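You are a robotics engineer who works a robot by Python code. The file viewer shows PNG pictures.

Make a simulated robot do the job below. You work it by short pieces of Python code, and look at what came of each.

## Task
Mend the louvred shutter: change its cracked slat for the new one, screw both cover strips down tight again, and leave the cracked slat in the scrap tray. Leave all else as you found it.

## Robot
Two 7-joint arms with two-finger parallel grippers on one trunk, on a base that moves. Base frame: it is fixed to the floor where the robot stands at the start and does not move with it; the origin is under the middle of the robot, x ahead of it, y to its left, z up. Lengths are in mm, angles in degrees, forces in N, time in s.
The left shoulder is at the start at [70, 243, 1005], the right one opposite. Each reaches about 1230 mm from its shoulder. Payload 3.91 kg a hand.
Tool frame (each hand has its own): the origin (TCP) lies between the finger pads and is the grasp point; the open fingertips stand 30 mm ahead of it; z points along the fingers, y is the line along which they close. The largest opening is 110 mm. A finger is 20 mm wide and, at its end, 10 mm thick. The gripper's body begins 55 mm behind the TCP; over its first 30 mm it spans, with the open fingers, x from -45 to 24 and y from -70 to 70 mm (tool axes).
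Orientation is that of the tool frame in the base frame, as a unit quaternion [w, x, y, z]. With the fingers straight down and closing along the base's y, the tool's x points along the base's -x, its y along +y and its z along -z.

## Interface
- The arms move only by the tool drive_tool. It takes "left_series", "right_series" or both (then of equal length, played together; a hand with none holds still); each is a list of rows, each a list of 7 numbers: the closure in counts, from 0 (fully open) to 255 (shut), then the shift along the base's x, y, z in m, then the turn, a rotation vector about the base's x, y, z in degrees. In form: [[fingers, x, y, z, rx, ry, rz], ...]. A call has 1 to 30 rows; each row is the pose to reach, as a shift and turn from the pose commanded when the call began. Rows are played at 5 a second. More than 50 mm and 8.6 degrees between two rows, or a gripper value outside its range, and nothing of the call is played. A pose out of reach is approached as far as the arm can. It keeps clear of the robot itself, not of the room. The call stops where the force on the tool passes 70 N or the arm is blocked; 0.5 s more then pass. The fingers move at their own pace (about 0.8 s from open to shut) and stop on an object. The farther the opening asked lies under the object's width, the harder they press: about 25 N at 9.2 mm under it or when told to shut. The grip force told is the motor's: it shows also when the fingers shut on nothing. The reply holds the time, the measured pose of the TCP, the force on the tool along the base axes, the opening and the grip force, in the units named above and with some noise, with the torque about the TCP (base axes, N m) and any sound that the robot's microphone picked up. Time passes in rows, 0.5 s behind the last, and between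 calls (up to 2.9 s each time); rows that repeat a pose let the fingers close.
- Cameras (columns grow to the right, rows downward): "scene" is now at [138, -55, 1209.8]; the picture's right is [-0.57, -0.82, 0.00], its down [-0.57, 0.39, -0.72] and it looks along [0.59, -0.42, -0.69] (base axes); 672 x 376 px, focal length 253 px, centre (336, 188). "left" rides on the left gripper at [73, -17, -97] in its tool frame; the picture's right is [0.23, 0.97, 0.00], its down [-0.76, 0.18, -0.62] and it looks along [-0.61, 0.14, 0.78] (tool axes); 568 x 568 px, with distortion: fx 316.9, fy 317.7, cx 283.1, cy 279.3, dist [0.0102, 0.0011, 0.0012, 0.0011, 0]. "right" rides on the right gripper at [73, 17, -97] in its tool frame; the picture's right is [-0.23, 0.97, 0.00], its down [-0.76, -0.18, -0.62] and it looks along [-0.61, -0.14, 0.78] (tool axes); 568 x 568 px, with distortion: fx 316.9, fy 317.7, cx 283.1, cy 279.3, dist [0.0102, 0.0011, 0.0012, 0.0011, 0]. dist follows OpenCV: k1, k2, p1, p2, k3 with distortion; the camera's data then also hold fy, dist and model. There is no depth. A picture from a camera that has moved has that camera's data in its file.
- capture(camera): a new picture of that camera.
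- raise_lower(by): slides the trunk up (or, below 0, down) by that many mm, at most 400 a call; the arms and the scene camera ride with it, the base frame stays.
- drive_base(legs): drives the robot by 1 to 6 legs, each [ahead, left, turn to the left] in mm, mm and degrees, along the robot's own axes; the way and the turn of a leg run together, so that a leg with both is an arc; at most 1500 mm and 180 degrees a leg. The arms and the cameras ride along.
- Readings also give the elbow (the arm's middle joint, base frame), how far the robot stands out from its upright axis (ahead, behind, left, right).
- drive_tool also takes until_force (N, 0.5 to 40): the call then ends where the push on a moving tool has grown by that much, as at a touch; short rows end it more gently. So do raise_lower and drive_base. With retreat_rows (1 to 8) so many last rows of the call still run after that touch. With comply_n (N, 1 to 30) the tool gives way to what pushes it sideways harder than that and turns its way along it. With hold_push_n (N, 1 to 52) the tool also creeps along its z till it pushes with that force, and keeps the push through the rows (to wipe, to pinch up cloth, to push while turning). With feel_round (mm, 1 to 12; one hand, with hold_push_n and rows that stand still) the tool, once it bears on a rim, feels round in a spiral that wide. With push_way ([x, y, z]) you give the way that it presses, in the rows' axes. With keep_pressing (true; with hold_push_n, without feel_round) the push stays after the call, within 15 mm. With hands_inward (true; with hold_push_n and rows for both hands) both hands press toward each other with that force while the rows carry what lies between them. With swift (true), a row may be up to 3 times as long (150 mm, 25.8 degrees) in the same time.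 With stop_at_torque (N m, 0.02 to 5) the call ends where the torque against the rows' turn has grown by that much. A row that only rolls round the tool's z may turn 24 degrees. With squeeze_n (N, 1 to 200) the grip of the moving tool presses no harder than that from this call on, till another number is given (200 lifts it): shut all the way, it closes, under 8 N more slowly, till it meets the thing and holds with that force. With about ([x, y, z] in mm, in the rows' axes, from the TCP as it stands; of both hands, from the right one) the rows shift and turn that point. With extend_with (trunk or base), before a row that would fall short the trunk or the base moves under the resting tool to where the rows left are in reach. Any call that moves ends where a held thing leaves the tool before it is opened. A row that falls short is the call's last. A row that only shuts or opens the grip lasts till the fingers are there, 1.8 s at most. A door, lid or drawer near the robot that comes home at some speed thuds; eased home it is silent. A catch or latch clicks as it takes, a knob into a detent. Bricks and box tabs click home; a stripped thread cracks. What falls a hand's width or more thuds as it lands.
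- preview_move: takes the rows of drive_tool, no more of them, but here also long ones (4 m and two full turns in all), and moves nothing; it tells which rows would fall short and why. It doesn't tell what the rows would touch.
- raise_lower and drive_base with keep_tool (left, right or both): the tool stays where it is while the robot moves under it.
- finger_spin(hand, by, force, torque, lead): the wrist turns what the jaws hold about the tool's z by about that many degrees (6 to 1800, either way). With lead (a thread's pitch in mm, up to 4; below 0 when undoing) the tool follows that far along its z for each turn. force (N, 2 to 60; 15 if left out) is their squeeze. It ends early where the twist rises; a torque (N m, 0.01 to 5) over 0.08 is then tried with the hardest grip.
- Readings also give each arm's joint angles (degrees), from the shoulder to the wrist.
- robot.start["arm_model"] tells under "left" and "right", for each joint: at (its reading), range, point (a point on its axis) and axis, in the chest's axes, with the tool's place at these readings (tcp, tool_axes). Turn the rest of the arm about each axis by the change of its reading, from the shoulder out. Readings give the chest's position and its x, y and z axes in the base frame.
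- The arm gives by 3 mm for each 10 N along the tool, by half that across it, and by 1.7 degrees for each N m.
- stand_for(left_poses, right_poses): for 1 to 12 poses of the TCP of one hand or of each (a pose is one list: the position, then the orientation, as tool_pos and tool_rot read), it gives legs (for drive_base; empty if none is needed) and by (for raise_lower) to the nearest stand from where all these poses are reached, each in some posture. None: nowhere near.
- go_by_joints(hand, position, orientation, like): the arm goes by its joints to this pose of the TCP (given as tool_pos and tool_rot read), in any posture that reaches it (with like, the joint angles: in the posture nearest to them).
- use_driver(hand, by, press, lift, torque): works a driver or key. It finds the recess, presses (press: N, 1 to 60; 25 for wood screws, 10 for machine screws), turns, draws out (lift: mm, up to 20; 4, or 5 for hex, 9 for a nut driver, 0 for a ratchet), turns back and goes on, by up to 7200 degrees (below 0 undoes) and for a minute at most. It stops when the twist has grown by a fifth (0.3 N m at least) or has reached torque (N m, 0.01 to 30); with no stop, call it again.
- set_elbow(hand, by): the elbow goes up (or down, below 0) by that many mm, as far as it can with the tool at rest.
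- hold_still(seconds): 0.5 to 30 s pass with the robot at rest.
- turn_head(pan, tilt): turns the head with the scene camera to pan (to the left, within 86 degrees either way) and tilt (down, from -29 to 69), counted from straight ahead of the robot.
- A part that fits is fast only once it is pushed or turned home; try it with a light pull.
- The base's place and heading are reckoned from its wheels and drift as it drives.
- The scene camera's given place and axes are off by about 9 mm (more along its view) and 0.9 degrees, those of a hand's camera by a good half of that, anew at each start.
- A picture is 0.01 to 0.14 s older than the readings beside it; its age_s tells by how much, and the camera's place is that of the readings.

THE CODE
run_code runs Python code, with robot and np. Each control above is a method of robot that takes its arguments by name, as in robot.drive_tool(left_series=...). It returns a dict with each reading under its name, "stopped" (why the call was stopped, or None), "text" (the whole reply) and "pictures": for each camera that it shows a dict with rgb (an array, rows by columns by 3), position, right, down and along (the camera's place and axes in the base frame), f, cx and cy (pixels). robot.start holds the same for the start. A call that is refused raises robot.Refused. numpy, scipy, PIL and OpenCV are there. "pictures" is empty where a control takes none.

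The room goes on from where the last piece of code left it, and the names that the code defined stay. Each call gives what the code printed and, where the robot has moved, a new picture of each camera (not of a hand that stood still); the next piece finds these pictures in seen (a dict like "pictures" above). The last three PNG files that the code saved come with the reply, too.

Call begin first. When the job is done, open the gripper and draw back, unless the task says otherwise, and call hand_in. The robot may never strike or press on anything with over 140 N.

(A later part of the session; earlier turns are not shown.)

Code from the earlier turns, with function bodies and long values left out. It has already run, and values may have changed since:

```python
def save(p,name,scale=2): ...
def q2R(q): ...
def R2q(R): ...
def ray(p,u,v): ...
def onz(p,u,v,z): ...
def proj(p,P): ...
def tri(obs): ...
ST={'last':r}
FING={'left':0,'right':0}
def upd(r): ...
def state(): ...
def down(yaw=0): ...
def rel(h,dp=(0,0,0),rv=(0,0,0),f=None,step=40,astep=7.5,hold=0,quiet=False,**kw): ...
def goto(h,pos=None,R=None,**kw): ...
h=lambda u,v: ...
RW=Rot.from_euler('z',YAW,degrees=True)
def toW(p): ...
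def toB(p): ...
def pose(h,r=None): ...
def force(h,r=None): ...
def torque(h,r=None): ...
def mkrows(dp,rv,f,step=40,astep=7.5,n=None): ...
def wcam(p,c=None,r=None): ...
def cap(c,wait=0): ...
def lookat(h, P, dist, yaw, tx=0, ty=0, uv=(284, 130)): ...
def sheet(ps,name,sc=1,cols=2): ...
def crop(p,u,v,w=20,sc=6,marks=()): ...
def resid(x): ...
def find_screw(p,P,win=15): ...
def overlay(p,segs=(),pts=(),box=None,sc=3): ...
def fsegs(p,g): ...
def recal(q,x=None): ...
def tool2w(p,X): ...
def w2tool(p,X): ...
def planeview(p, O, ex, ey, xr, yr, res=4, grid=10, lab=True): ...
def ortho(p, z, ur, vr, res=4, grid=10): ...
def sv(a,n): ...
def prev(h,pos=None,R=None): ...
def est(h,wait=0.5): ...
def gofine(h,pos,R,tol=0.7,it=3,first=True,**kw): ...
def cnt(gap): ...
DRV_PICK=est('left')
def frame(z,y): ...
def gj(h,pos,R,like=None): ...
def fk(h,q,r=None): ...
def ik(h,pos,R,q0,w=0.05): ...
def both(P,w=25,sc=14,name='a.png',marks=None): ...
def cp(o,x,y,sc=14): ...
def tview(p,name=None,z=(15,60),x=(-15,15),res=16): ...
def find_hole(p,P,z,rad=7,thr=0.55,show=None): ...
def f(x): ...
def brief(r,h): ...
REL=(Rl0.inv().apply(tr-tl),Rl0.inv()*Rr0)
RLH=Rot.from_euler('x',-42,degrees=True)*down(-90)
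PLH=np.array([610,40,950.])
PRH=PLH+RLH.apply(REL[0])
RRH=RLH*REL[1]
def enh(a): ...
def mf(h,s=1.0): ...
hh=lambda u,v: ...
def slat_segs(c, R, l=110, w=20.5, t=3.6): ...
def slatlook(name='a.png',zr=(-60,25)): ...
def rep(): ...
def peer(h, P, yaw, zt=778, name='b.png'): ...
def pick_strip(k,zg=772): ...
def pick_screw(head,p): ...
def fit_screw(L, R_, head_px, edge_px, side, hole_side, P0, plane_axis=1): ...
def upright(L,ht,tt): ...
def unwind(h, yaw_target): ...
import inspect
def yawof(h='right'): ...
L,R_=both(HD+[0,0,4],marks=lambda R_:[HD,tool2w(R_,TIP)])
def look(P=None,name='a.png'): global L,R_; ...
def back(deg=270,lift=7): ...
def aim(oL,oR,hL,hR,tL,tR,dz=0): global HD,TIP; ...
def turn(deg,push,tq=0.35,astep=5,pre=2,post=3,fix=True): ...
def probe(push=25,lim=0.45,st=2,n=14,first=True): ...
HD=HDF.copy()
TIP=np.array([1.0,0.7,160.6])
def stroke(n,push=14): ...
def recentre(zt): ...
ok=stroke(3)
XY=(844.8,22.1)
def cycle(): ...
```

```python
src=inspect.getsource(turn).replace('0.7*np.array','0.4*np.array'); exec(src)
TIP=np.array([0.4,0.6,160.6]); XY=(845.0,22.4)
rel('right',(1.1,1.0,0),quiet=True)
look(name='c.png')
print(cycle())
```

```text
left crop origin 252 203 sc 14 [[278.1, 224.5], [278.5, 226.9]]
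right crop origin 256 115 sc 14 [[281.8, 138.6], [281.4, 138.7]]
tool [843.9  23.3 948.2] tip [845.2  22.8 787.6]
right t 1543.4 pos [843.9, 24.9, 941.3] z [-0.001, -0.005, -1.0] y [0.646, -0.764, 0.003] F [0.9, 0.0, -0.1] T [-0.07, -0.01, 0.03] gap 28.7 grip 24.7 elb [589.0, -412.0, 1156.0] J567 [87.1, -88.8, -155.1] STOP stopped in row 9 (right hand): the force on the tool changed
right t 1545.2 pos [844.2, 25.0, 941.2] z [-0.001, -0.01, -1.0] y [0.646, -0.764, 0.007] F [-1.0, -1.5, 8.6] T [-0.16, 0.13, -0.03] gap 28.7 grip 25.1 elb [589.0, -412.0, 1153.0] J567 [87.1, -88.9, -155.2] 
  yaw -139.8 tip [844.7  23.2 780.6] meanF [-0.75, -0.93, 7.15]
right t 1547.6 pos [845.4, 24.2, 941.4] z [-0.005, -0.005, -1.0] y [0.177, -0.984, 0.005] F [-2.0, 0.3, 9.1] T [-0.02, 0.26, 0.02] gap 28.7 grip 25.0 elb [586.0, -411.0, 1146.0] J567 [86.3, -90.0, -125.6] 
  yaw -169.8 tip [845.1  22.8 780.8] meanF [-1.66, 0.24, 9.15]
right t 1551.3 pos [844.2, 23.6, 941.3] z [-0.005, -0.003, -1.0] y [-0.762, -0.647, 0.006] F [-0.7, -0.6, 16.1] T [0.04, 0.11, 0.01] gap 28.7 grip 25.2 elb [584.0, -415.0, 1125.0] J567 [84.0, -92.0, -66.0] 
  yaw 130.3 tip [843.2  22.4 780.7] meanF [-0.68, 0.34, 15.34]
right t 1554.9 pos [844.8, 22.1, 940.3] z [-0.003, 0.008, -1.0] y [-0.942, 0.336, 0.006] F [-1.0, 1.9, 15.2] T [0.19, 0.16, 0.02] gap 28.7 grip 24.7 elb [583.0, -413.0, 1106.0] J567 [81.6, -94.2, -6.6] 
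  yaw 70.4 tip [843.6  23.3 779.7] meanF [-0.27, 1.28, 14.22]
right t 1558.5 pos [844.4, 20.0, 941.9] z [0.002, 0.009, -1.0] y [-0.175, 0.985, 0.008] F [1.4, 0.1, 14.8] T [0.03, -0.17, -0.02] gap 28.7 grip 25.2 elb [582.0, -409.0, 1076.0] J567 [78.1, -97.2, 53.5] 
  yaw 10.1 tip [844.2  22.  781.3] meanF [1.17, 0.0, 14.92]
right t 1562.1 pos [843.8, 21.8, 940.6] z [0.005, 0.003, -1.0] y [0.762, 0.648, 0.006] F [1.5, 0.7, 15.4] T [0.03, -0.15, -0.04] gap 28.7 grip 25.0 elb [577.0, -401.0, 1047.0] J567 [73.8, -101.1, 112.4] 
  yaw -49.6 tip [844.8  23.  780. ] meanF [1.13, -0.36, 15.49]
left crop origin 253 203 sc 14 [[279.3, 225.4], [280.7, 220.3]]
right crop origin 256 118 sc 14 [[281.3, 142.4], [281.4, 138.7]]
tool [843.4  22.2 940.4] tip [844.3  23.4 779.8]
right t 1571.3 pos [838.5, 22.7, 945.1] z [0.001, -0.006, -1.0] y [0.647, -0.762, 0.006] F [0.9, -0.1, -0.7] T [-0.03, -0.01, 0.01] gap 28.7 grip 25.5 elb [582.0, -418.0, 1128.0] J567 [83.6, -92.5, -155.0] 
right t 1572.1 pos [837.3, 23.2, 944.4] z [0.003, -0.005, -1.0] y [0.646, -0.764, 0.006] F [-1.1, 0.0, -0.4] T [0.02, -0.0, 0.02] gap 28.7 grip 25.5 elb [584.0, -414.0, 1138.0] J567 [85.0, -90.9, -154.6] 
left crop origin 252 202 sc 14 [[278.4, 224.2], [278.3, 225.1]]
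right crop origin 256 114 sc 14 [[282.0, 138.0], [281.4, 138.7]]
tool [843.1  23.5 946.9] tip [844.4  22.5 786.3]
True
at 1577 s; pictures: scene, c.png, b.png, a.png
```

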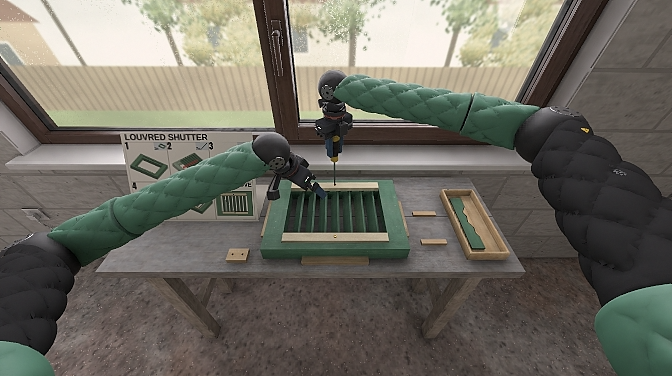

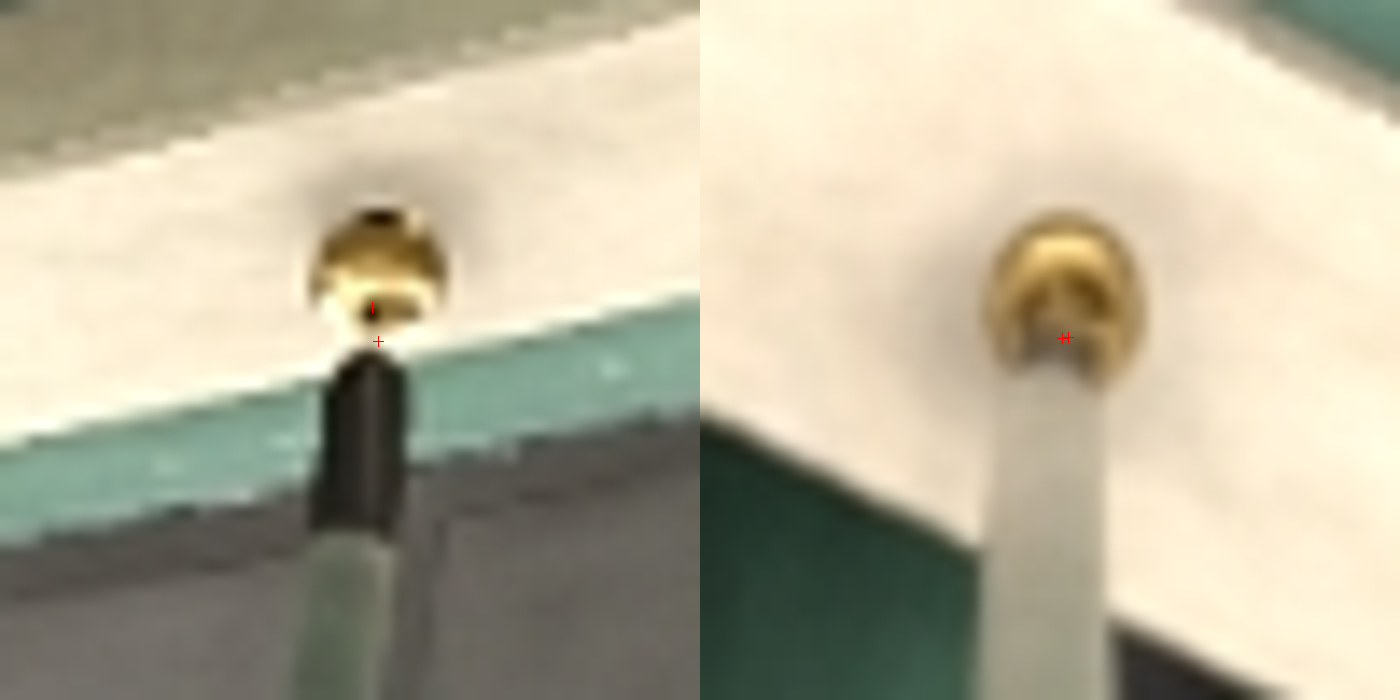

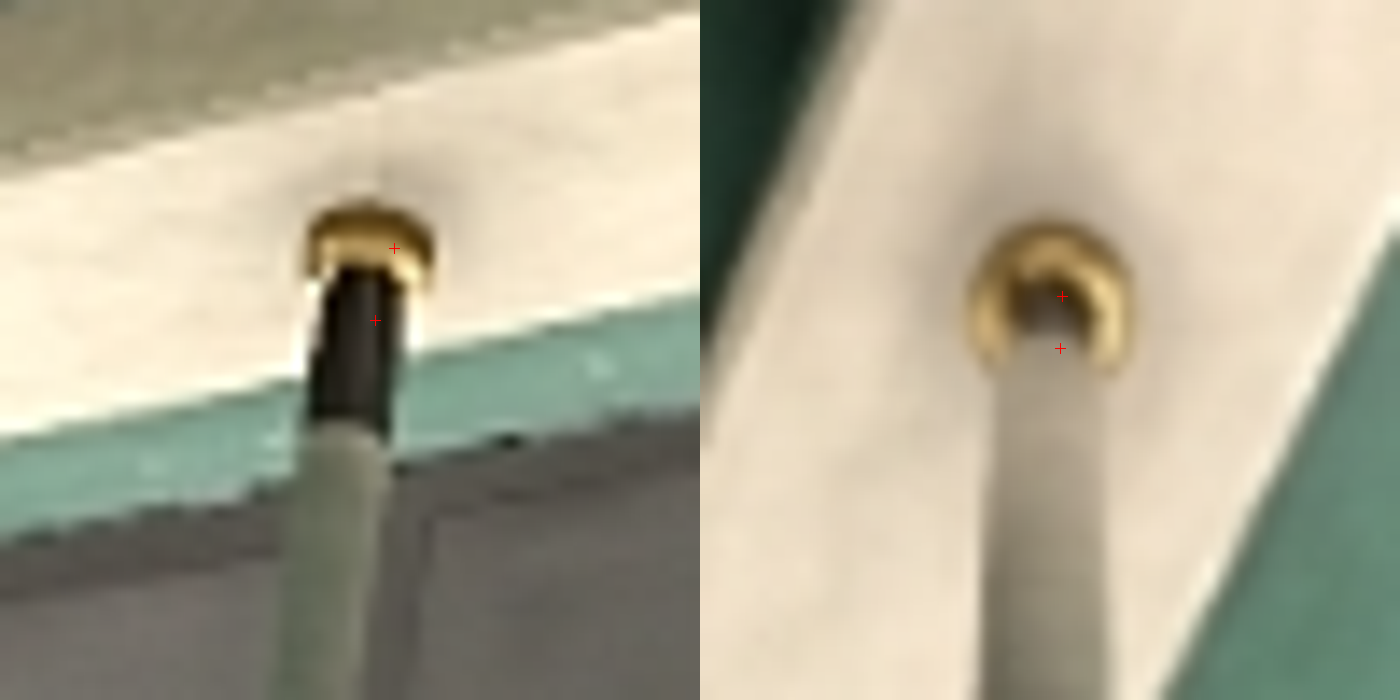

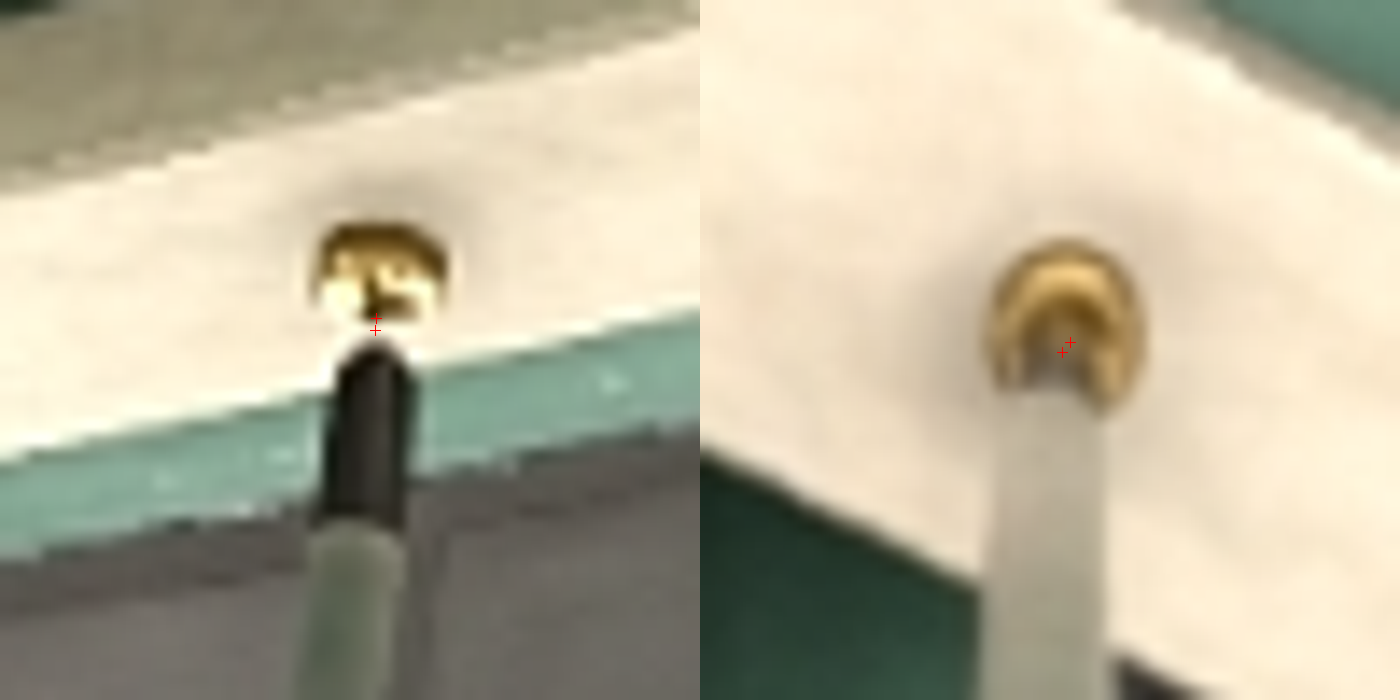

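```python
def cycle():
    rel('right',(0,0,-10),step=1,until_force=4)
    turn(0,8,pre=5,fix=False)
    r=turn(-30,14,tq=0.3,astep=3)
    ok=(not r['stopped']) and abs(torque('right')[2])<0.12
    for i in range(6):
        if not ok: break
        r=turn(-40,22,tq=0.3,astep=3.5)
        ok=(not r['stopped']) and abs(torque('right')[2])<0.12
    look(name='b.png')
    if ok:
        zt=tool2w(R_,TIP)[2]; back(lift=9); recentre(zt+6.0); look()
    return ok
rel('right',(0.3,-0.4,0),quiet=True)
print(cycle())
```

```text
right t 1579.4 pos [843.0, 22.3, 940.0] z [0.003, -0.005, -1.0] y [0.646, -0.764, 0.006] F [0.2, 0.3, -0.2] T [0.03, -0.04, 0.01] gap 28.7 grip 25.2 elb [586.0, -417.0, 1136.0] J567 [84.6, -90.7, -155.3] STOP stopped in row 10 (right hand): the force on the tool change
right t 1581.1 pos [843.0, 22.4, 940.0] z [0.003, -0.005, -1.0] y [0.646, -0.764, 0.006] F [-1.1, -0.7, 7.9] T [-0.06, 0.03, -0.03] gap 28.7 grip 25.3 elb [585.0, -411.0, 1135.0] J567 [84.6, -90.8, -155.4] 
  yaw -139.8 tip [844.2  21.3 779.4] meanF [-0.4, -0.11, 6.93]
right t 1584.3 pos [844.2, 23.7, 940.5] z [-0.002, -0.009, -1.0] y [0.179, -0.984, 0.008] F [-0.2, -0.5, 14.1] T [-0.11, 0.03, 0.01] gap 28.7 grip 25.0 elb [584.0, -408.0, 1125.0] J567 [83.6, -92.2, -125.8] 
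  yaw -169.7 tip [844.4  21.8 779.9] meanF [-0.26, -0.74, 13.38]
right t 1587.9 pos [844.9, 22.3, 939.9] z [-0.008, -0.005, -1.0] y [-0.497, -0.868, 0.009] F [-1.2, 0.4, 20.6] T [-0.05, 0.24, -0.03] gap 28.7 grip 24.6 elb [584.0, -408.0, 1110.0] J567 [82.2, -93.9, -86.3] 
  yaw 150.2 tip [843.6  20.7 779.3] meanF [-1.68, 0.62, 20.74]
right t 1591.8 pos [844.6, 21.6, 939.6] z [-0.005, 0.004, -1.0] y [-0.938, -0.347, 0.003] F [-1.4, -0.0, 19.9] T [0.12, 0.12, 0.01] gap 28.7 grip 24.8 elb [583.0, -409.0, 1094.0] J567 [80.3, -95.4, -46.7] 
  yaw 110.3 tip [843.5  21.7 779. ] meanF [-0.41, 1.07, 20.7]
right t 1595.5 pos [844.5, 21.4, 939.5] z [-0.004, 0.004, -1.0] y [-0.941, 0.337, 0.005] F [0.1, 0.5, 21.3] T [0.13, 0.02, 0.04] gap 28.7 grip 25.1 elb [582.0, -407.0, 1074.0] J567 [78.0, -97.6, -7.1] 
  yaw 70.3 tip [843.1  21.9 778.9] meanF [0.21, 0.71, 20.86]
right t 1600.9 pos [846.8, 20.2, 938.4] z [-0.008, 0.014, -1.0] y [-0.596, 0.803, 0.016] F [-0.0, 0.9, 0.9] T [0.02, 0.03, 0.01] gap 28.7 grip 25.5 elb [575.0, -408.0, 1058.0] J567 [76.2, -99.5, 26.1] STOP stopped in row 13 (right hand): the torque grew by the amoun
  yaw 36.6 tip [844.9  22.7 777.8] meanF None
left crop origin 253 203 sc 14 [[279.3, 224.8], [280.0, 218.4]]
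right crop origin 255 118 sc 14 [[280.0, 142.3], [281.4, 138.7]]
tool [845.   20.1 939.4] tip [843.5  22.9 778.8]
False
at 1601 s; pictures: scene, right, b.png
```

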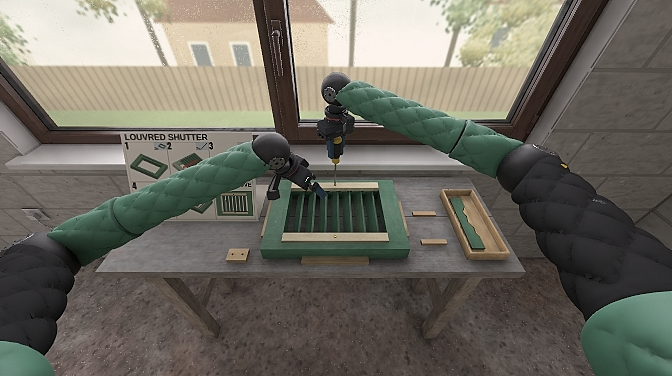

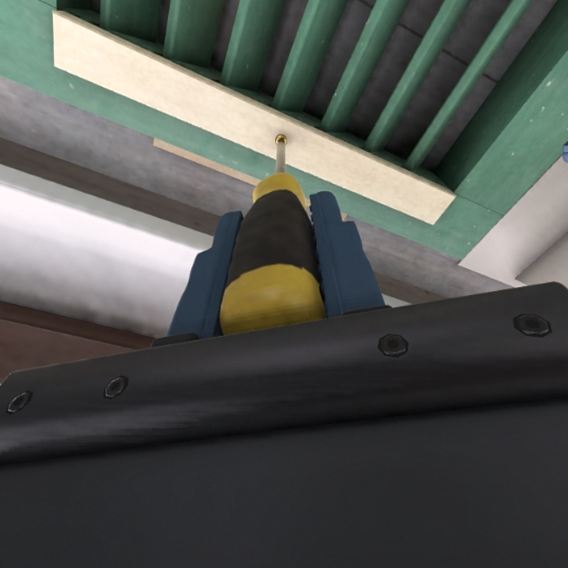

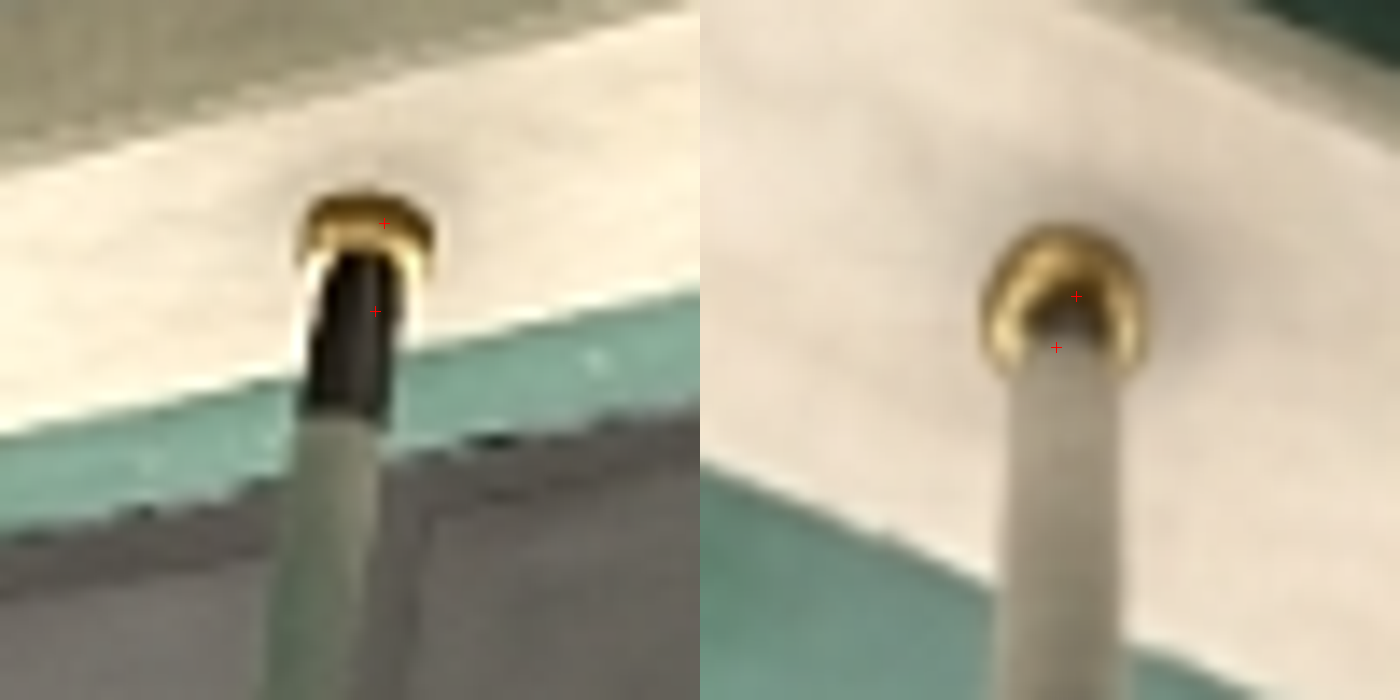

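```python
probe(push=26,lim=0.5,st=2.5,n=14,first=True)
look(name='c.png'); brief(ST['last'],'right')
```

```text
right t 1603.6 pos [845.0, 20.4, 939.4] z [-0.006, 0.011, -1.0] y [-0.598, 0.801, 0.012] F [-1.9, -0.4, 24.9] T [-0.05, 0.16, 0.01] gap 28.7 grip 24.6 elb [581.0, -404.0, 1055.0] J567 [75.9, -99.4, 25.8] 
  yaw 36.7 tip [843.4  22.3 778.8] meanF [-1.06, -0.01, 22.13]
0 yaw 34.5 T [-0.03  0.14  0.17] F [-1.04, 0.24, 24.92] z 941.0 gap 28.7 None []
1 yaw 32.0 T [0.05 0.14 0.17] F [-0.14, -0.34, 25.14] z 939.7 gap 28.7 None []
2 yaw 29.4 T [-0.02  0.14  0.23] F [-1.0, 0.11, 24.67] z 939.3 gap 28.7 None []
3 yaw 27.2 T [-0.03 -0.01  0.19] F [-0.46, -0.06, 25.33] z 939.3 gap 28.7 None []
4 yaw 24.7 T [-0.08  0.1   0.25] F [-0.46, -0.26, 24.84] z 938.7 gap 28.7 None []
5 yaw 22.2 T [0.05 0.1  0.25] F [-0.31, -0.02, 25.1] z 940.0 gap 28.7 None []
6 yaw 19.7 T [0.09 0.05 0.39] F [-0.34, 0.28, 25.44] z 939.7 gap 28.7 None []
7 yaw 17.0 T [-0.02  0.07  0.21] F [0.26, 0.47, 25.78] z 939.7 gap 28.7 None []
8 yaw 14.7 T [0.02 0.01 0.28] F [-0.01, 0.22, 25.13] z 939.7 gap 28.7 None []
9 yaw 12.0 T [-0.   -0.02  0.35] F [0.11, 0.38, 25.54] z 938.8 gap 28.7 None []
10 yaw 9.8 T [ 0.03 -0.06  0.34] F [0.34, -0.03, 26.0] z 939.1 gap 28.7 None []
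11 yaw 7.1 T [-0.09 -0.04  0.26] F [0.2, -0.19, 24.91] z 938.8 gap 28.7 None []
12 yaw 4.7 T [-0.06 -0.03  0.36] F [-0.16, 0.01, 25.64] z 938.8 gap 28.7 None []
13 yaw 2.3 T [ 0.02 -0.06  0.39] F [0.06, -0.62, 25.19] z 939.8 gap 28.7 None []
left crop origin 254 203 sc 14 [[279.7, 224.6], [280.9, 218.7]]
right crop origin 255 119 sc 14 [[280.3, 142.5], [281.4, 138.7]]
tool [842.4  20.9 939.7] tip [843.9  23.3 779.1]
right t 1619.2 pos [843.1, 20.7, 939.8] z [0.012, 0.011, -1.0] y [-0.039, 0.999, 0.01] F [0.2, 0.4, 24.5] T [0.02, -0.07, 0.3] gap 28.7 grip 25.5 elb [574.0, -400.0, 1037.0] J567 [72.5, -101.6, 60.1]
at 1619 s; pictures: scene, right, c.png
```

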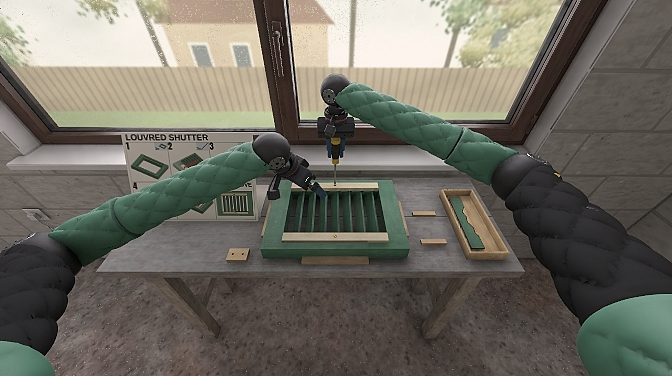

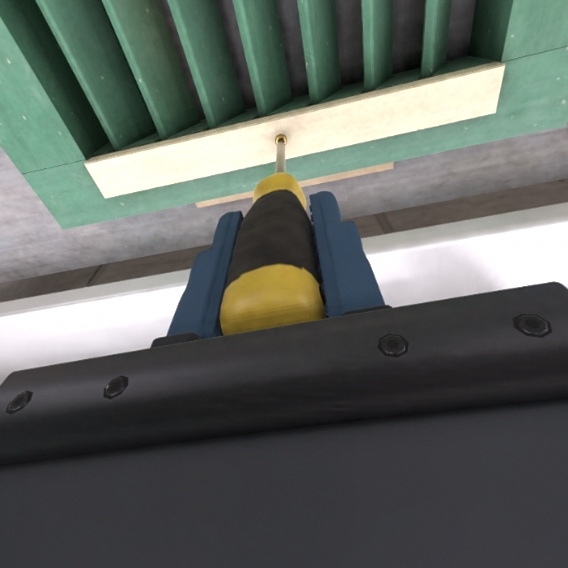

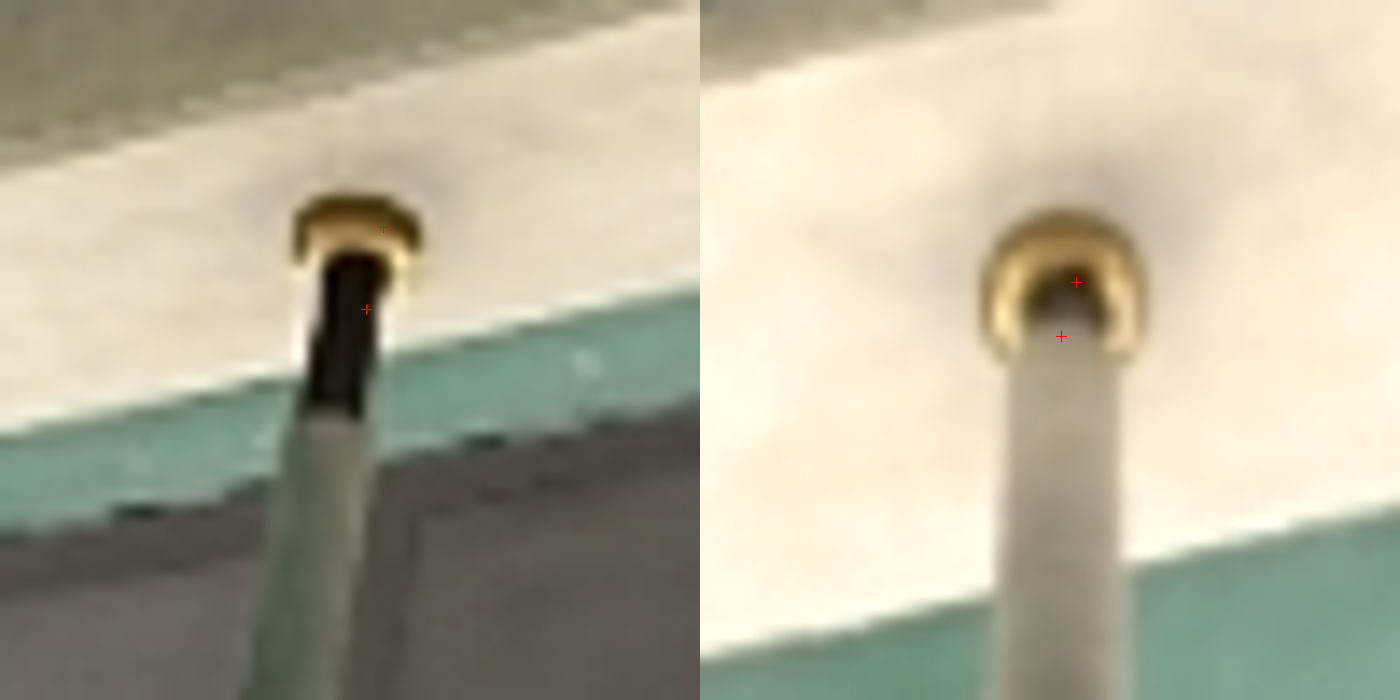

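```python
p,R=pose('right'); ab=RW.apply(R.apply(TIP)).tolist()
r=upd(robot.drive_tool(right_series=[[255,0,0,0,0,0,1.0]]*4,about=ab,hold_push_n=26,push_way=[0,0,-1])); brief(r,'right')
r=turn(-10,27,tq=0.5,astep=1.25); print(r['text'][-200:])
```

```text
right t 1620.2 pos [842.9, 21.2, 939.8] z [0.013, 0.007, -1.0] y [-0.045, 0.999, 0.006] F [0.1, 0.6, 26.1] T [0.05, 0.01, 0.13] gap 28.7 grip 24.8 elb [574.0, -400.0, 1040.0] J567 [72.4, -101.7, 59.8] 
right t 1623.0 pos [842.7, 20.6, 939.8] z [0.014, 0.011, -1.0] y [0.032, 0.999, 0.011] F [-1.4, -0.0, 1.2] T [0.02, 0.08, 0.02] gap 28.7 grip 24.7 elb [570.0, -401.0, 1035.0] J567 [72.0, -102.2, 64.6] STOP stopped in row 8 (right hand): the torque grew by the amount
  yaw -1.9 tip [844.6  23.  779.2] meanF None
 0.9345, -0.0015], [0.0105, -0.0024, 0.9999]]
head pan, tilt: [0.0, 42.0]
stops so far: 1
stopped in row 8 (right hand): the torque grew by the amount asked; the commanded pose is now the measured one
at 1623 s; pictures: scene, right
```

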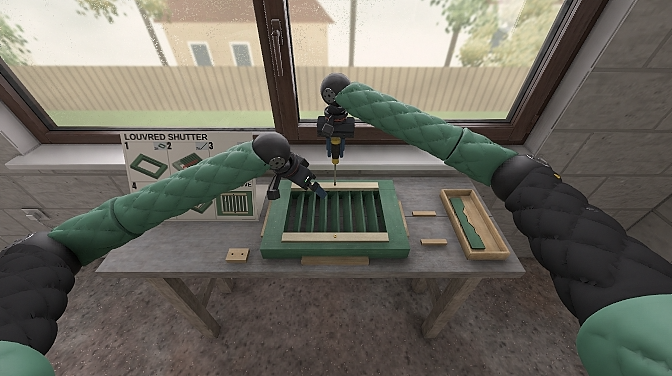

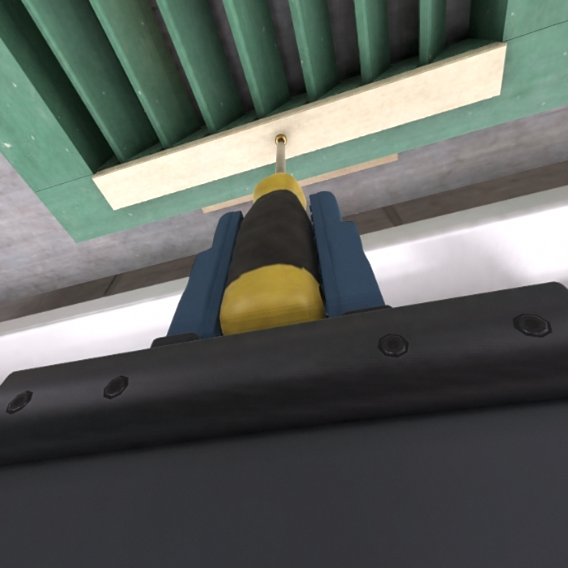

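```python
rel('right',(0,0,15),step=3,quiet=True)
rel('right',(0,0,35))
L=cap('left',0.5); u,v=proj(L,HD)[0]; sv(crop(L,u,v,50,7,[]),'a.png')
print('PLH',PLH,RLH.as_matrix().round(2),'PRH',PRH,RRH.as_matrix().round(2),'REL',REL[0],REL[1].as_matrix().round(2) if hasattr(REL[1],'as_matrix') else REL[1],'PICK',DRV_PICK[0],DRV_PICK[1].as_matrix().round(3))
FING['left']=cnt(50)
prev('left',(590,250,1010),down(-90))
prev('right',PRH+[0,-60,30],RRH)
```

```text
right t 1625.1 pos [840.2, 19.7, 989.9] z [0.014, 0.011, -1.0] y [0.032, 0.999, 0.011] F [0.2, 0.2, -0.8] T [-0.01, 0.04, 0.01] gap 28.7 grip 25.0 elb [579.0, -408.0, 1077.0] J567 [76.8, -102.6, 65.9] 
PLH [610.  40. 950.] [[-0.    1.   -0.  ]
 [ 0.74  0.   -0.67]
 [-0.67 -0.   -0.74]] PRH [611.233  -1.184 965.552] [[-1.   -0.   -0.01]
 [-0.01  0.71  0.7 ]
 [ 0.01  0.7  -0.71]] REL [-41.012   1.233  16.   ] [[-0.01  0.06  1.  ]
 [-1.   -0.   -0.01]
 [ 0.   -1.    0.06]] PICK [582.931 549.803 751.572] [[ 0.036 -0.999 -0.001]
 [-0.999 -0.036  0.002]
 [-0.003  0.001 -1.   ]]
left every row is in reach
right every row is in reach
at 1626 s; pictures: scene, right, a.png
```

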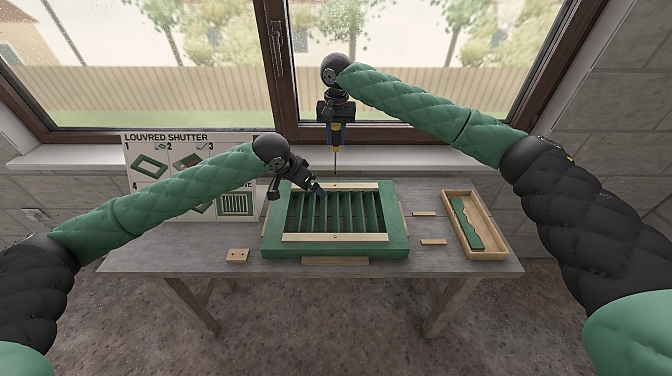

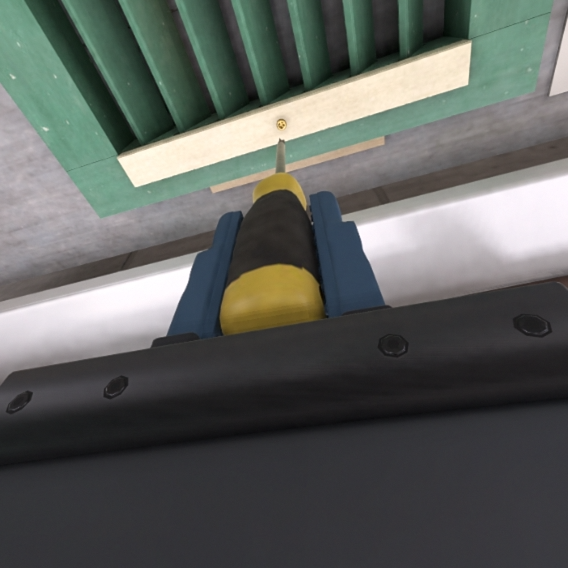

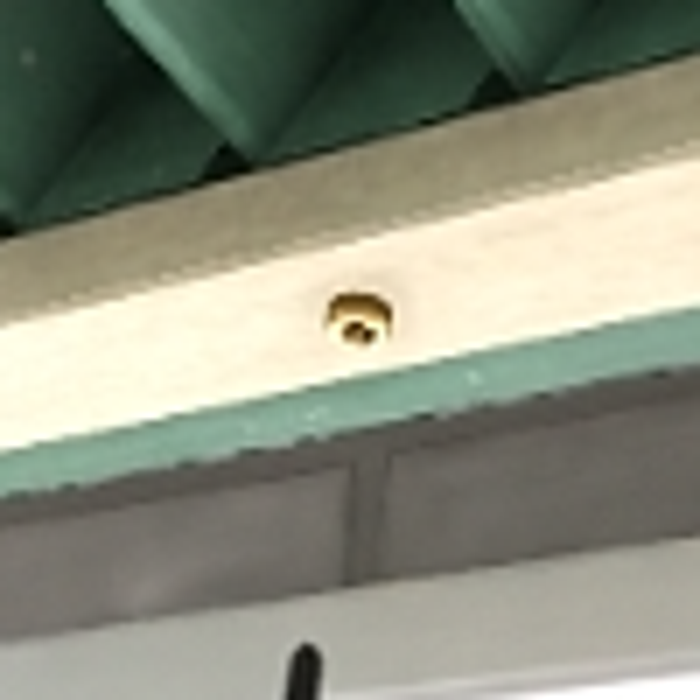

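```python
goto('left',(590,250,1010),down(-90))
e=toW(ST['last']['right_elbow'])[2]
r=upd(robot.set_elbow(hand='right',by=80)); brief(r,'right')
goto('right',PRH+[0,-60,30],RRH)
R_=gofine('right',PRH,RRH)
L=gofine('left',PLH-RLH.apply([0,0,70]),RLH)
```

```text
left t 1628.4 pos [590.1, 251.7, 1012.1] z [-0.003, -0.001, -1.0] y [1.0, 0.001, -0.003] F [0.2, 0.1, -0.2] T [-0.02, -0.01, 0.02] gap 49.6 grip 0.0 elb [372.0, 687.0, 1075.0] J567 [87.5, -105.3, -20.8] 
right t 1629.6 pos [840.1, 19.7, 989.9] z [0.016, 0.011, -1.0] y [0.034, 0.999, 0.011] F [0.3, 1.0, -1.0] T [-0.03, -0.0, -0.01] gap 28.7 grip 25.3 elb [584.0, -421.0, 1150.0] J567 [85.9, -93.3, 67.3] 
right t 1632.1 pos [612.2, -62.3, 994.6] z [-0.005, 0.7, -0.714] y [0.001, 0.714, 0.7] F [-0.1, 0.4, -0.3] T [-0.02, -0.02, 0.02] gap 28.7 grip 24.6 elb [409.0, -646.0, 1050.0] J567 [95.9, -59.1, 67.6] 
right at [610.7, -2.3, 966.2] err [0.5, 1.1, -0.7] [-0.4, -0.08, 0.13] F [0.1, -0.9, -1.3] gap 28.7
left at [609.3, 86.8, 1001.0] err [0.7, 0.0, 1.0] [0.0, 0.15, -0.07] F [-0.5, 0.1, -0.4] gap 49.6
at 1642 s; pictures: scene, right, left
```

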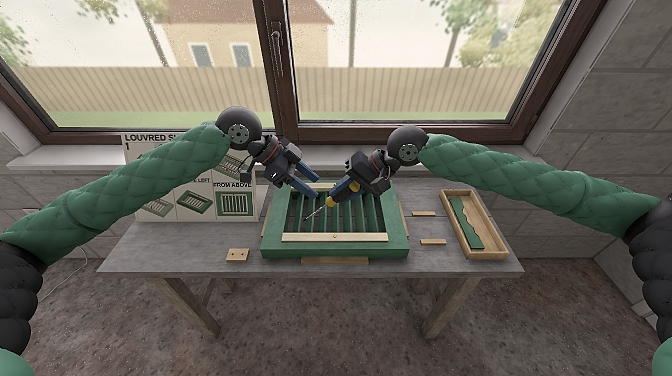

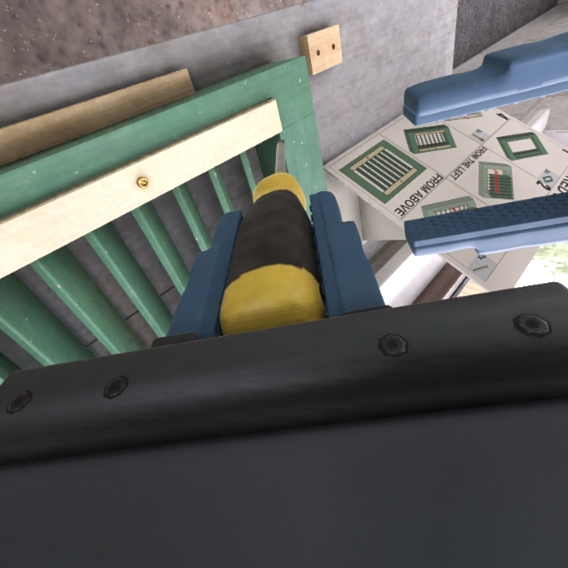

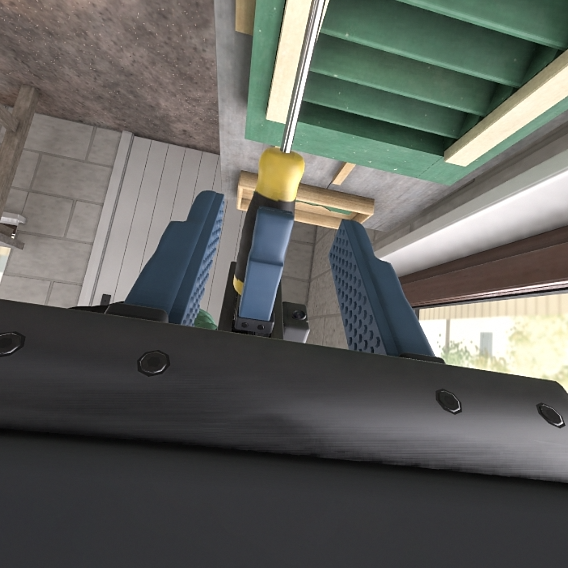

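```python
R_=cap('right',0.5); tgt=R_['tool_est'][0]-RLH.apply(REL[0])+[0.7,0,0]; t,Re=est('left'); print(tgt,t)
rel('left',tgt-t,step=8,until_force=4)
t,Re=est('left'); print(t,tgt-t, force('right'))
```

```text
[610.184  38.389 950.678] [ 609.313   86.839 1001.048]
left t 1645.9 pos [609.0, 39.0, 952.9] z [0.002, -0.67, -0.743] y [1.0, 0.001, 0.003] F [-0.0, -0.5, -1.2] T [-0.02, -0.01, 0.04] gap 49.6 grip 0.0 elb [410.0, 602.0, 949.0] J567 [84.8, -68.9, -19.6] 
[609.708  38.918 953.016] [ 0.475 -0.528 -2.338] [ 0.331 -0.301 -0.9  ]
at 1646 s; pictures: scene, left
```

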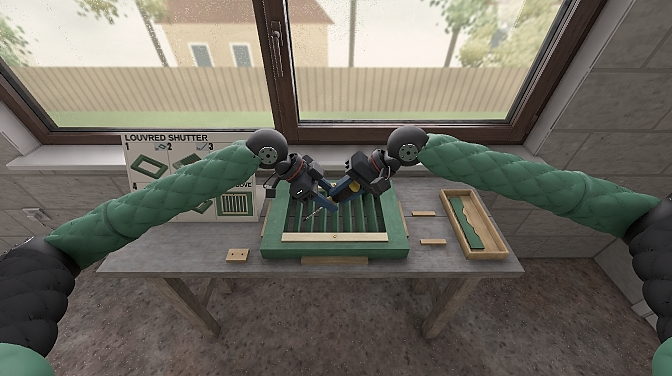

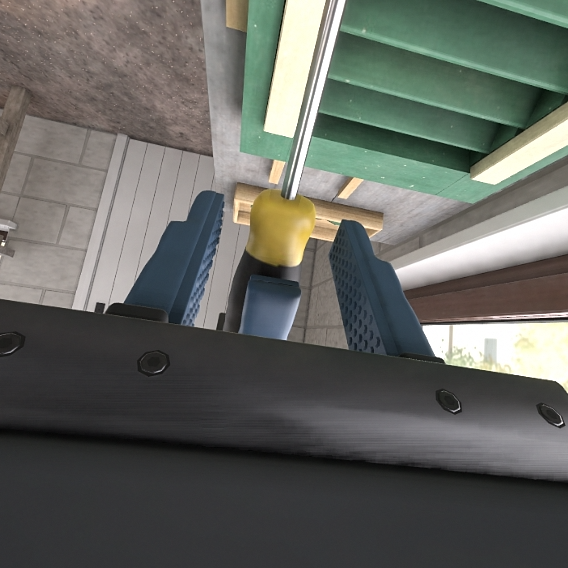

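```python
rel('left',(0.4,-0.5,-2.0),quiet=True)
rel('left',f=cnt(34),hold=3)
rel('left',f=255,hold=5)
print(force('right'),torque('right'))
R_=cap('right'); sv(R_['rgb'],'a.png')
```

```text
left t 1648.0 pos [610.1, 37.5, 950.1] z [0.001, -0.669, -0.744] y [1.0, 0.0, 0.001] F [0.3, 0.2, -0.8] T [-0.01, 0.01, -0.01] gap 33.8 grip 0.1 elb [409.0, 602.0, 949.0] J567 [84.7, -68.8, -19.6] 
left t 1649.6 pos [609.9, 37.5, 949.8] z [0.002, -0.67, -0.743] y [1.0, 0.001, 0.003] F [-1.9, 0.2, 0.5] T [-0.02, -0.02, -0.03] gap 26.8 grip 25.0 elb [409.0, 602.0, 949.0] J567 [84.8, -68.8, -19.7] 
[ 2.054 -0.601 -1.6  ] [-0.006 -0.013 -0.02 ]
at 1650 s; pictures: scene, left, a.png
```

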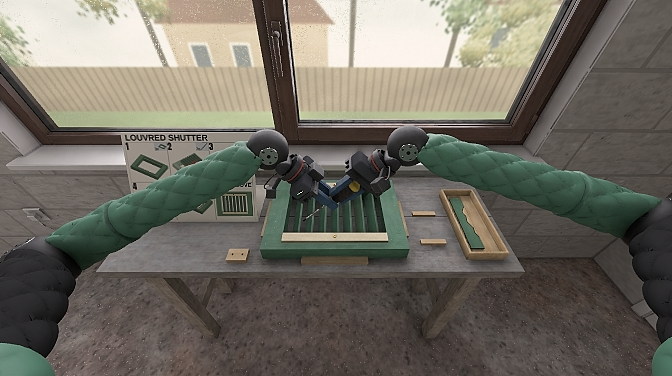

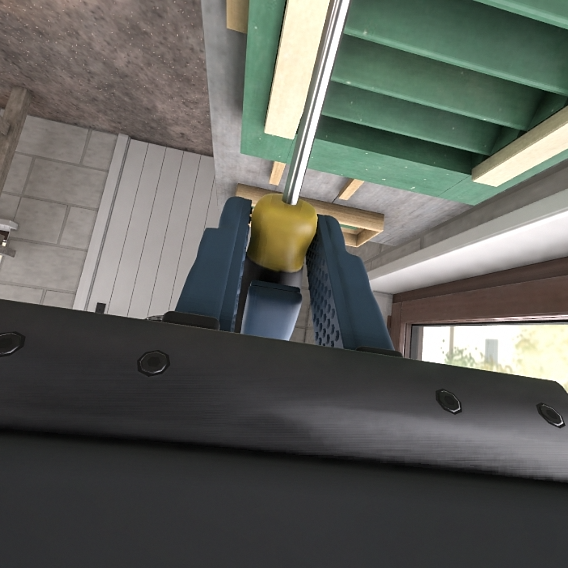

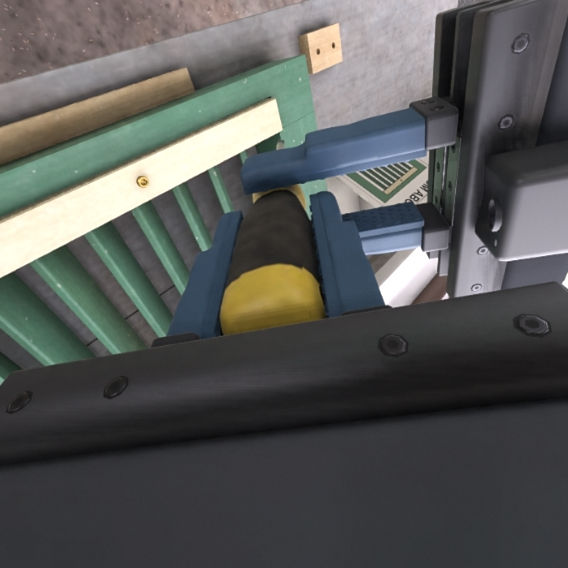

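```python
rel('right',f=cnt(50),hold=4)
print(ST['last']['left_finger_gap'],force('left'))
rel('right',RRH.apply([0,0,-110]),step=15)
goto('right',(620,-250,1000),down(0))
goto('left',(590,200,950),down(-90))
print(ST['last']['left_finger_gap'])
```

```text
right t 1651.6 pos [609.7, -1.7, 966.1] z [-0.007, 0.704, -0.71] y [0.002, 0.71, 0.704] F [0.2, -0.7, -0.6] T [0.02, 0.01, 0.01] gap 50.0 grip 0.1 elb [448.0, -606.0, 1027.0] J567 [89.1, -57.1, 73.0] 
26.7 [-0.358 -0.46   0.2  ]
right t 1653.7 pos [609.1, -81.4, 1044.6] z [-0.006, 0.705, -0.71] y [-0.0, 0.71, 0.705] F [-0.9, 0.1, -0.4] T [0.04, -0.01, -0.02] gap 50.0 grip 0.0 elb [400.0, -660.0, 1067.0] J567 [101.0, -61.8, 67.7] 
right t 1656.0 pos [622.8, -249.8, 1001.6] z [-0.004, -0.001, -1.0] y [0.002, 1.0, -0.001] F [0.1, 0.4, 0.1] T [-0.01, -0.0, 0.01] gap 50.0 grip 0.2 elb [380.0, -682.0, 1133.0] J567 [88.7, -97.6, 66.4] 
left t 1657.7 pos [591.5, 199.2, 948.8] z [0.002, -0.001, -1.0] y [1.0, 0.003, 0.002] F [0.1, -0.4, -0.9] T [0.0, 0.0, -0.01] gap 26.7 grip 24.7 elb [402.0, 656.0, 1050.0] J567 [80.9, -101.6, -17.2] 
26.7
at 1658 s; pictures: scene, right, left
```

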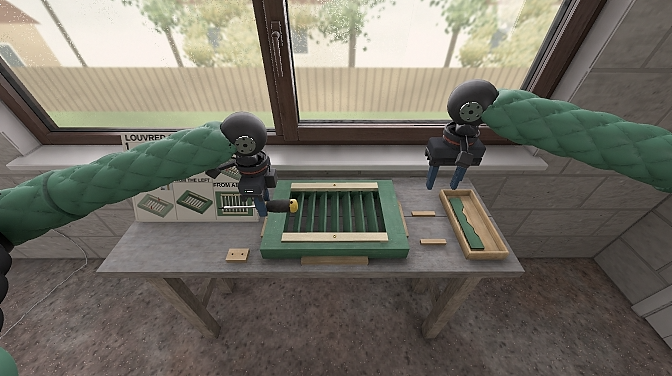

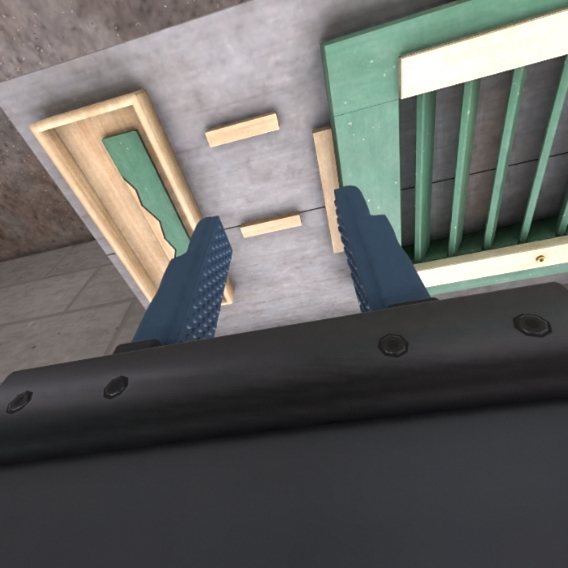

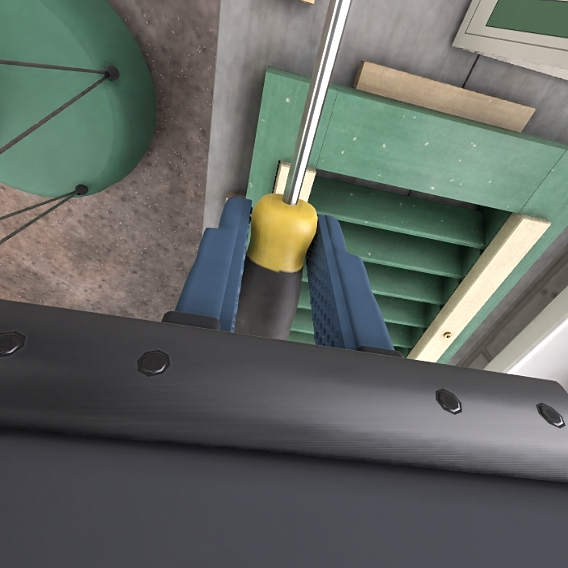

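```python
goto('left',(585,400,930),down(0))
goto('left',DRV_PICK[0]+[0,0,110],DRV_PICK[1])
```

```text
left t 1660.6 pos [584.4, 401.7, 929.7] z [0.001, 0.006, -1.0] y [0.002, 1.0, 0.006] F [-0.7, -0.3, -1.1] T [0.04, -0.02, 0.01] gap 26.7 grip 24.4 elb [226.0, 759.0, 1100.0] J567 [81.7, -93.5, 50.1] 
left t 1664.2 pos [582.8, 551.1, 861.7] z [-0.002, 0.008, -1.0] y [-0.999, -0.033, 0.001] F [0.2, -0.2, 0.3] T [0.0, 0.0, 0.02] gap 26.7 grip 24.9 elb [140.0, 781.0, 1140.0] J567 [80.8, -81.1, 124.6]
at 1664 s; pictures: scene, left
```

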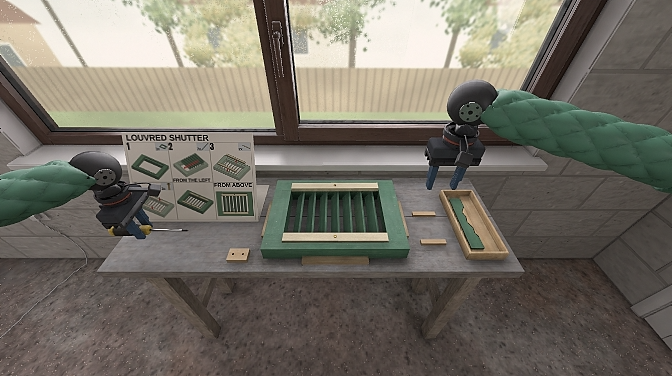

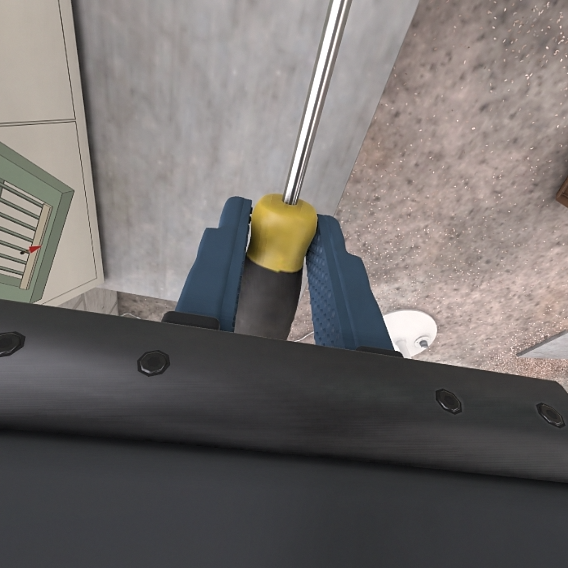

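```python
gofine('left',DRV_PICK[0]+[0,0,12],DRV_PICK[1],step=25)
rel('left',(0,0,-17),step=1.5,until_force=2.5)
print(mf('left'), est('left')[0])
```

```text
left at [582.7, 548.9, 764.3] err [0.2, 0.9, -0.7] [-0.04, -0.22, 0.07] F [-0.3, 1.2, 0.2] gap 26.7
left t 1671.0 pos [581.6, 549.3, 751.2] z [-0.001, 0.003, -1.0] y [-0.999, -0.037, 0.0] F [1.4, 0.8, 0.3] T [0.03, -0.01, 0.03] gap 26.7 grip 24.6 elb [160.0, 777.0, 1105.0] J567 [74.4, -72.1, 125.6] STOP stopped in row 12 (left hand): the force on the tool changed
[ 0.147  0.453 -0.01 ] [581.855 549.035 751.018]
at 1673 s; pictures: scene, left
```

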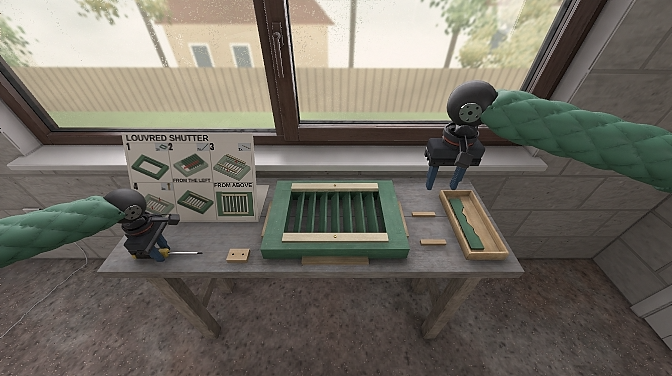

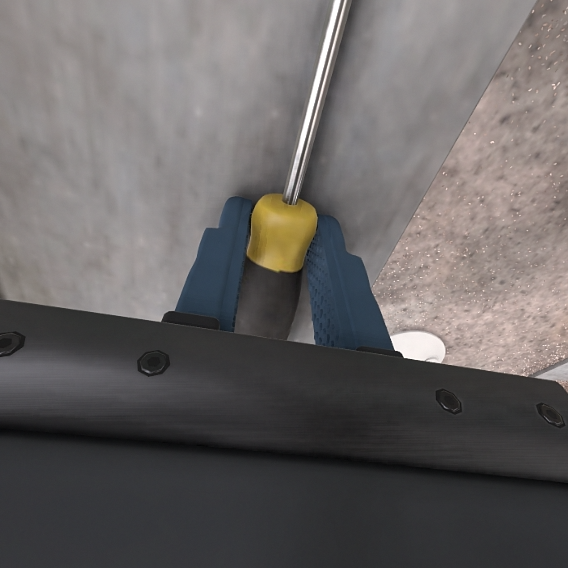

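```python
rel('left',f=cnt(33),hold=5)
upd(robot.hold_still(seconds=1))
rel('left',f=cnt(50),hold=5)
upd(robot.hold_still(seconds=1))
rel('left',(0,0,70),step=10)
upd(robot.hold_still(seconds=2))
```

```text
left t 1674.3 pos [581.4, 549.1, 751.3] z [-0.002, 0.001, -1.0] y [-0.999, -0.037, 0.002] F [-1.1, 0.4, 0.6] T [0.01, -0.04, -0.02] gap 32.6 grip 0.1 elb [160.0, 777.0, 1105.0] J567 [74.4, -72.1, 125.5] 
left t 1677.1 pos [582.8, 549.6, 752.0] z [-0.002, 0.001, -1.0] y [-0.999, -0.037, 0.002] F [-0.0, 0.3, -0.2] T [0.03, -0.01, 0.01] gap 49.4 grip 0.1 elb [161.0, 776.0, 1108.0] J567 [74.6, -72.1, 125.4] 
left t 1679.9 pos [582.0, 547.9, 822.3] z [-0.002, 0.001, -1.0] y [-0.999, -0.037, 0.002] F [0.2, 0.1, 0.5] T [-0.01, 0.03, -0.02] gap 49.4 grip 0.1 elb [149.0, 779.0, 1134.0] J567 [78.7, -77.6, 125.2]
at 1682 s; pictures: scene, left
```

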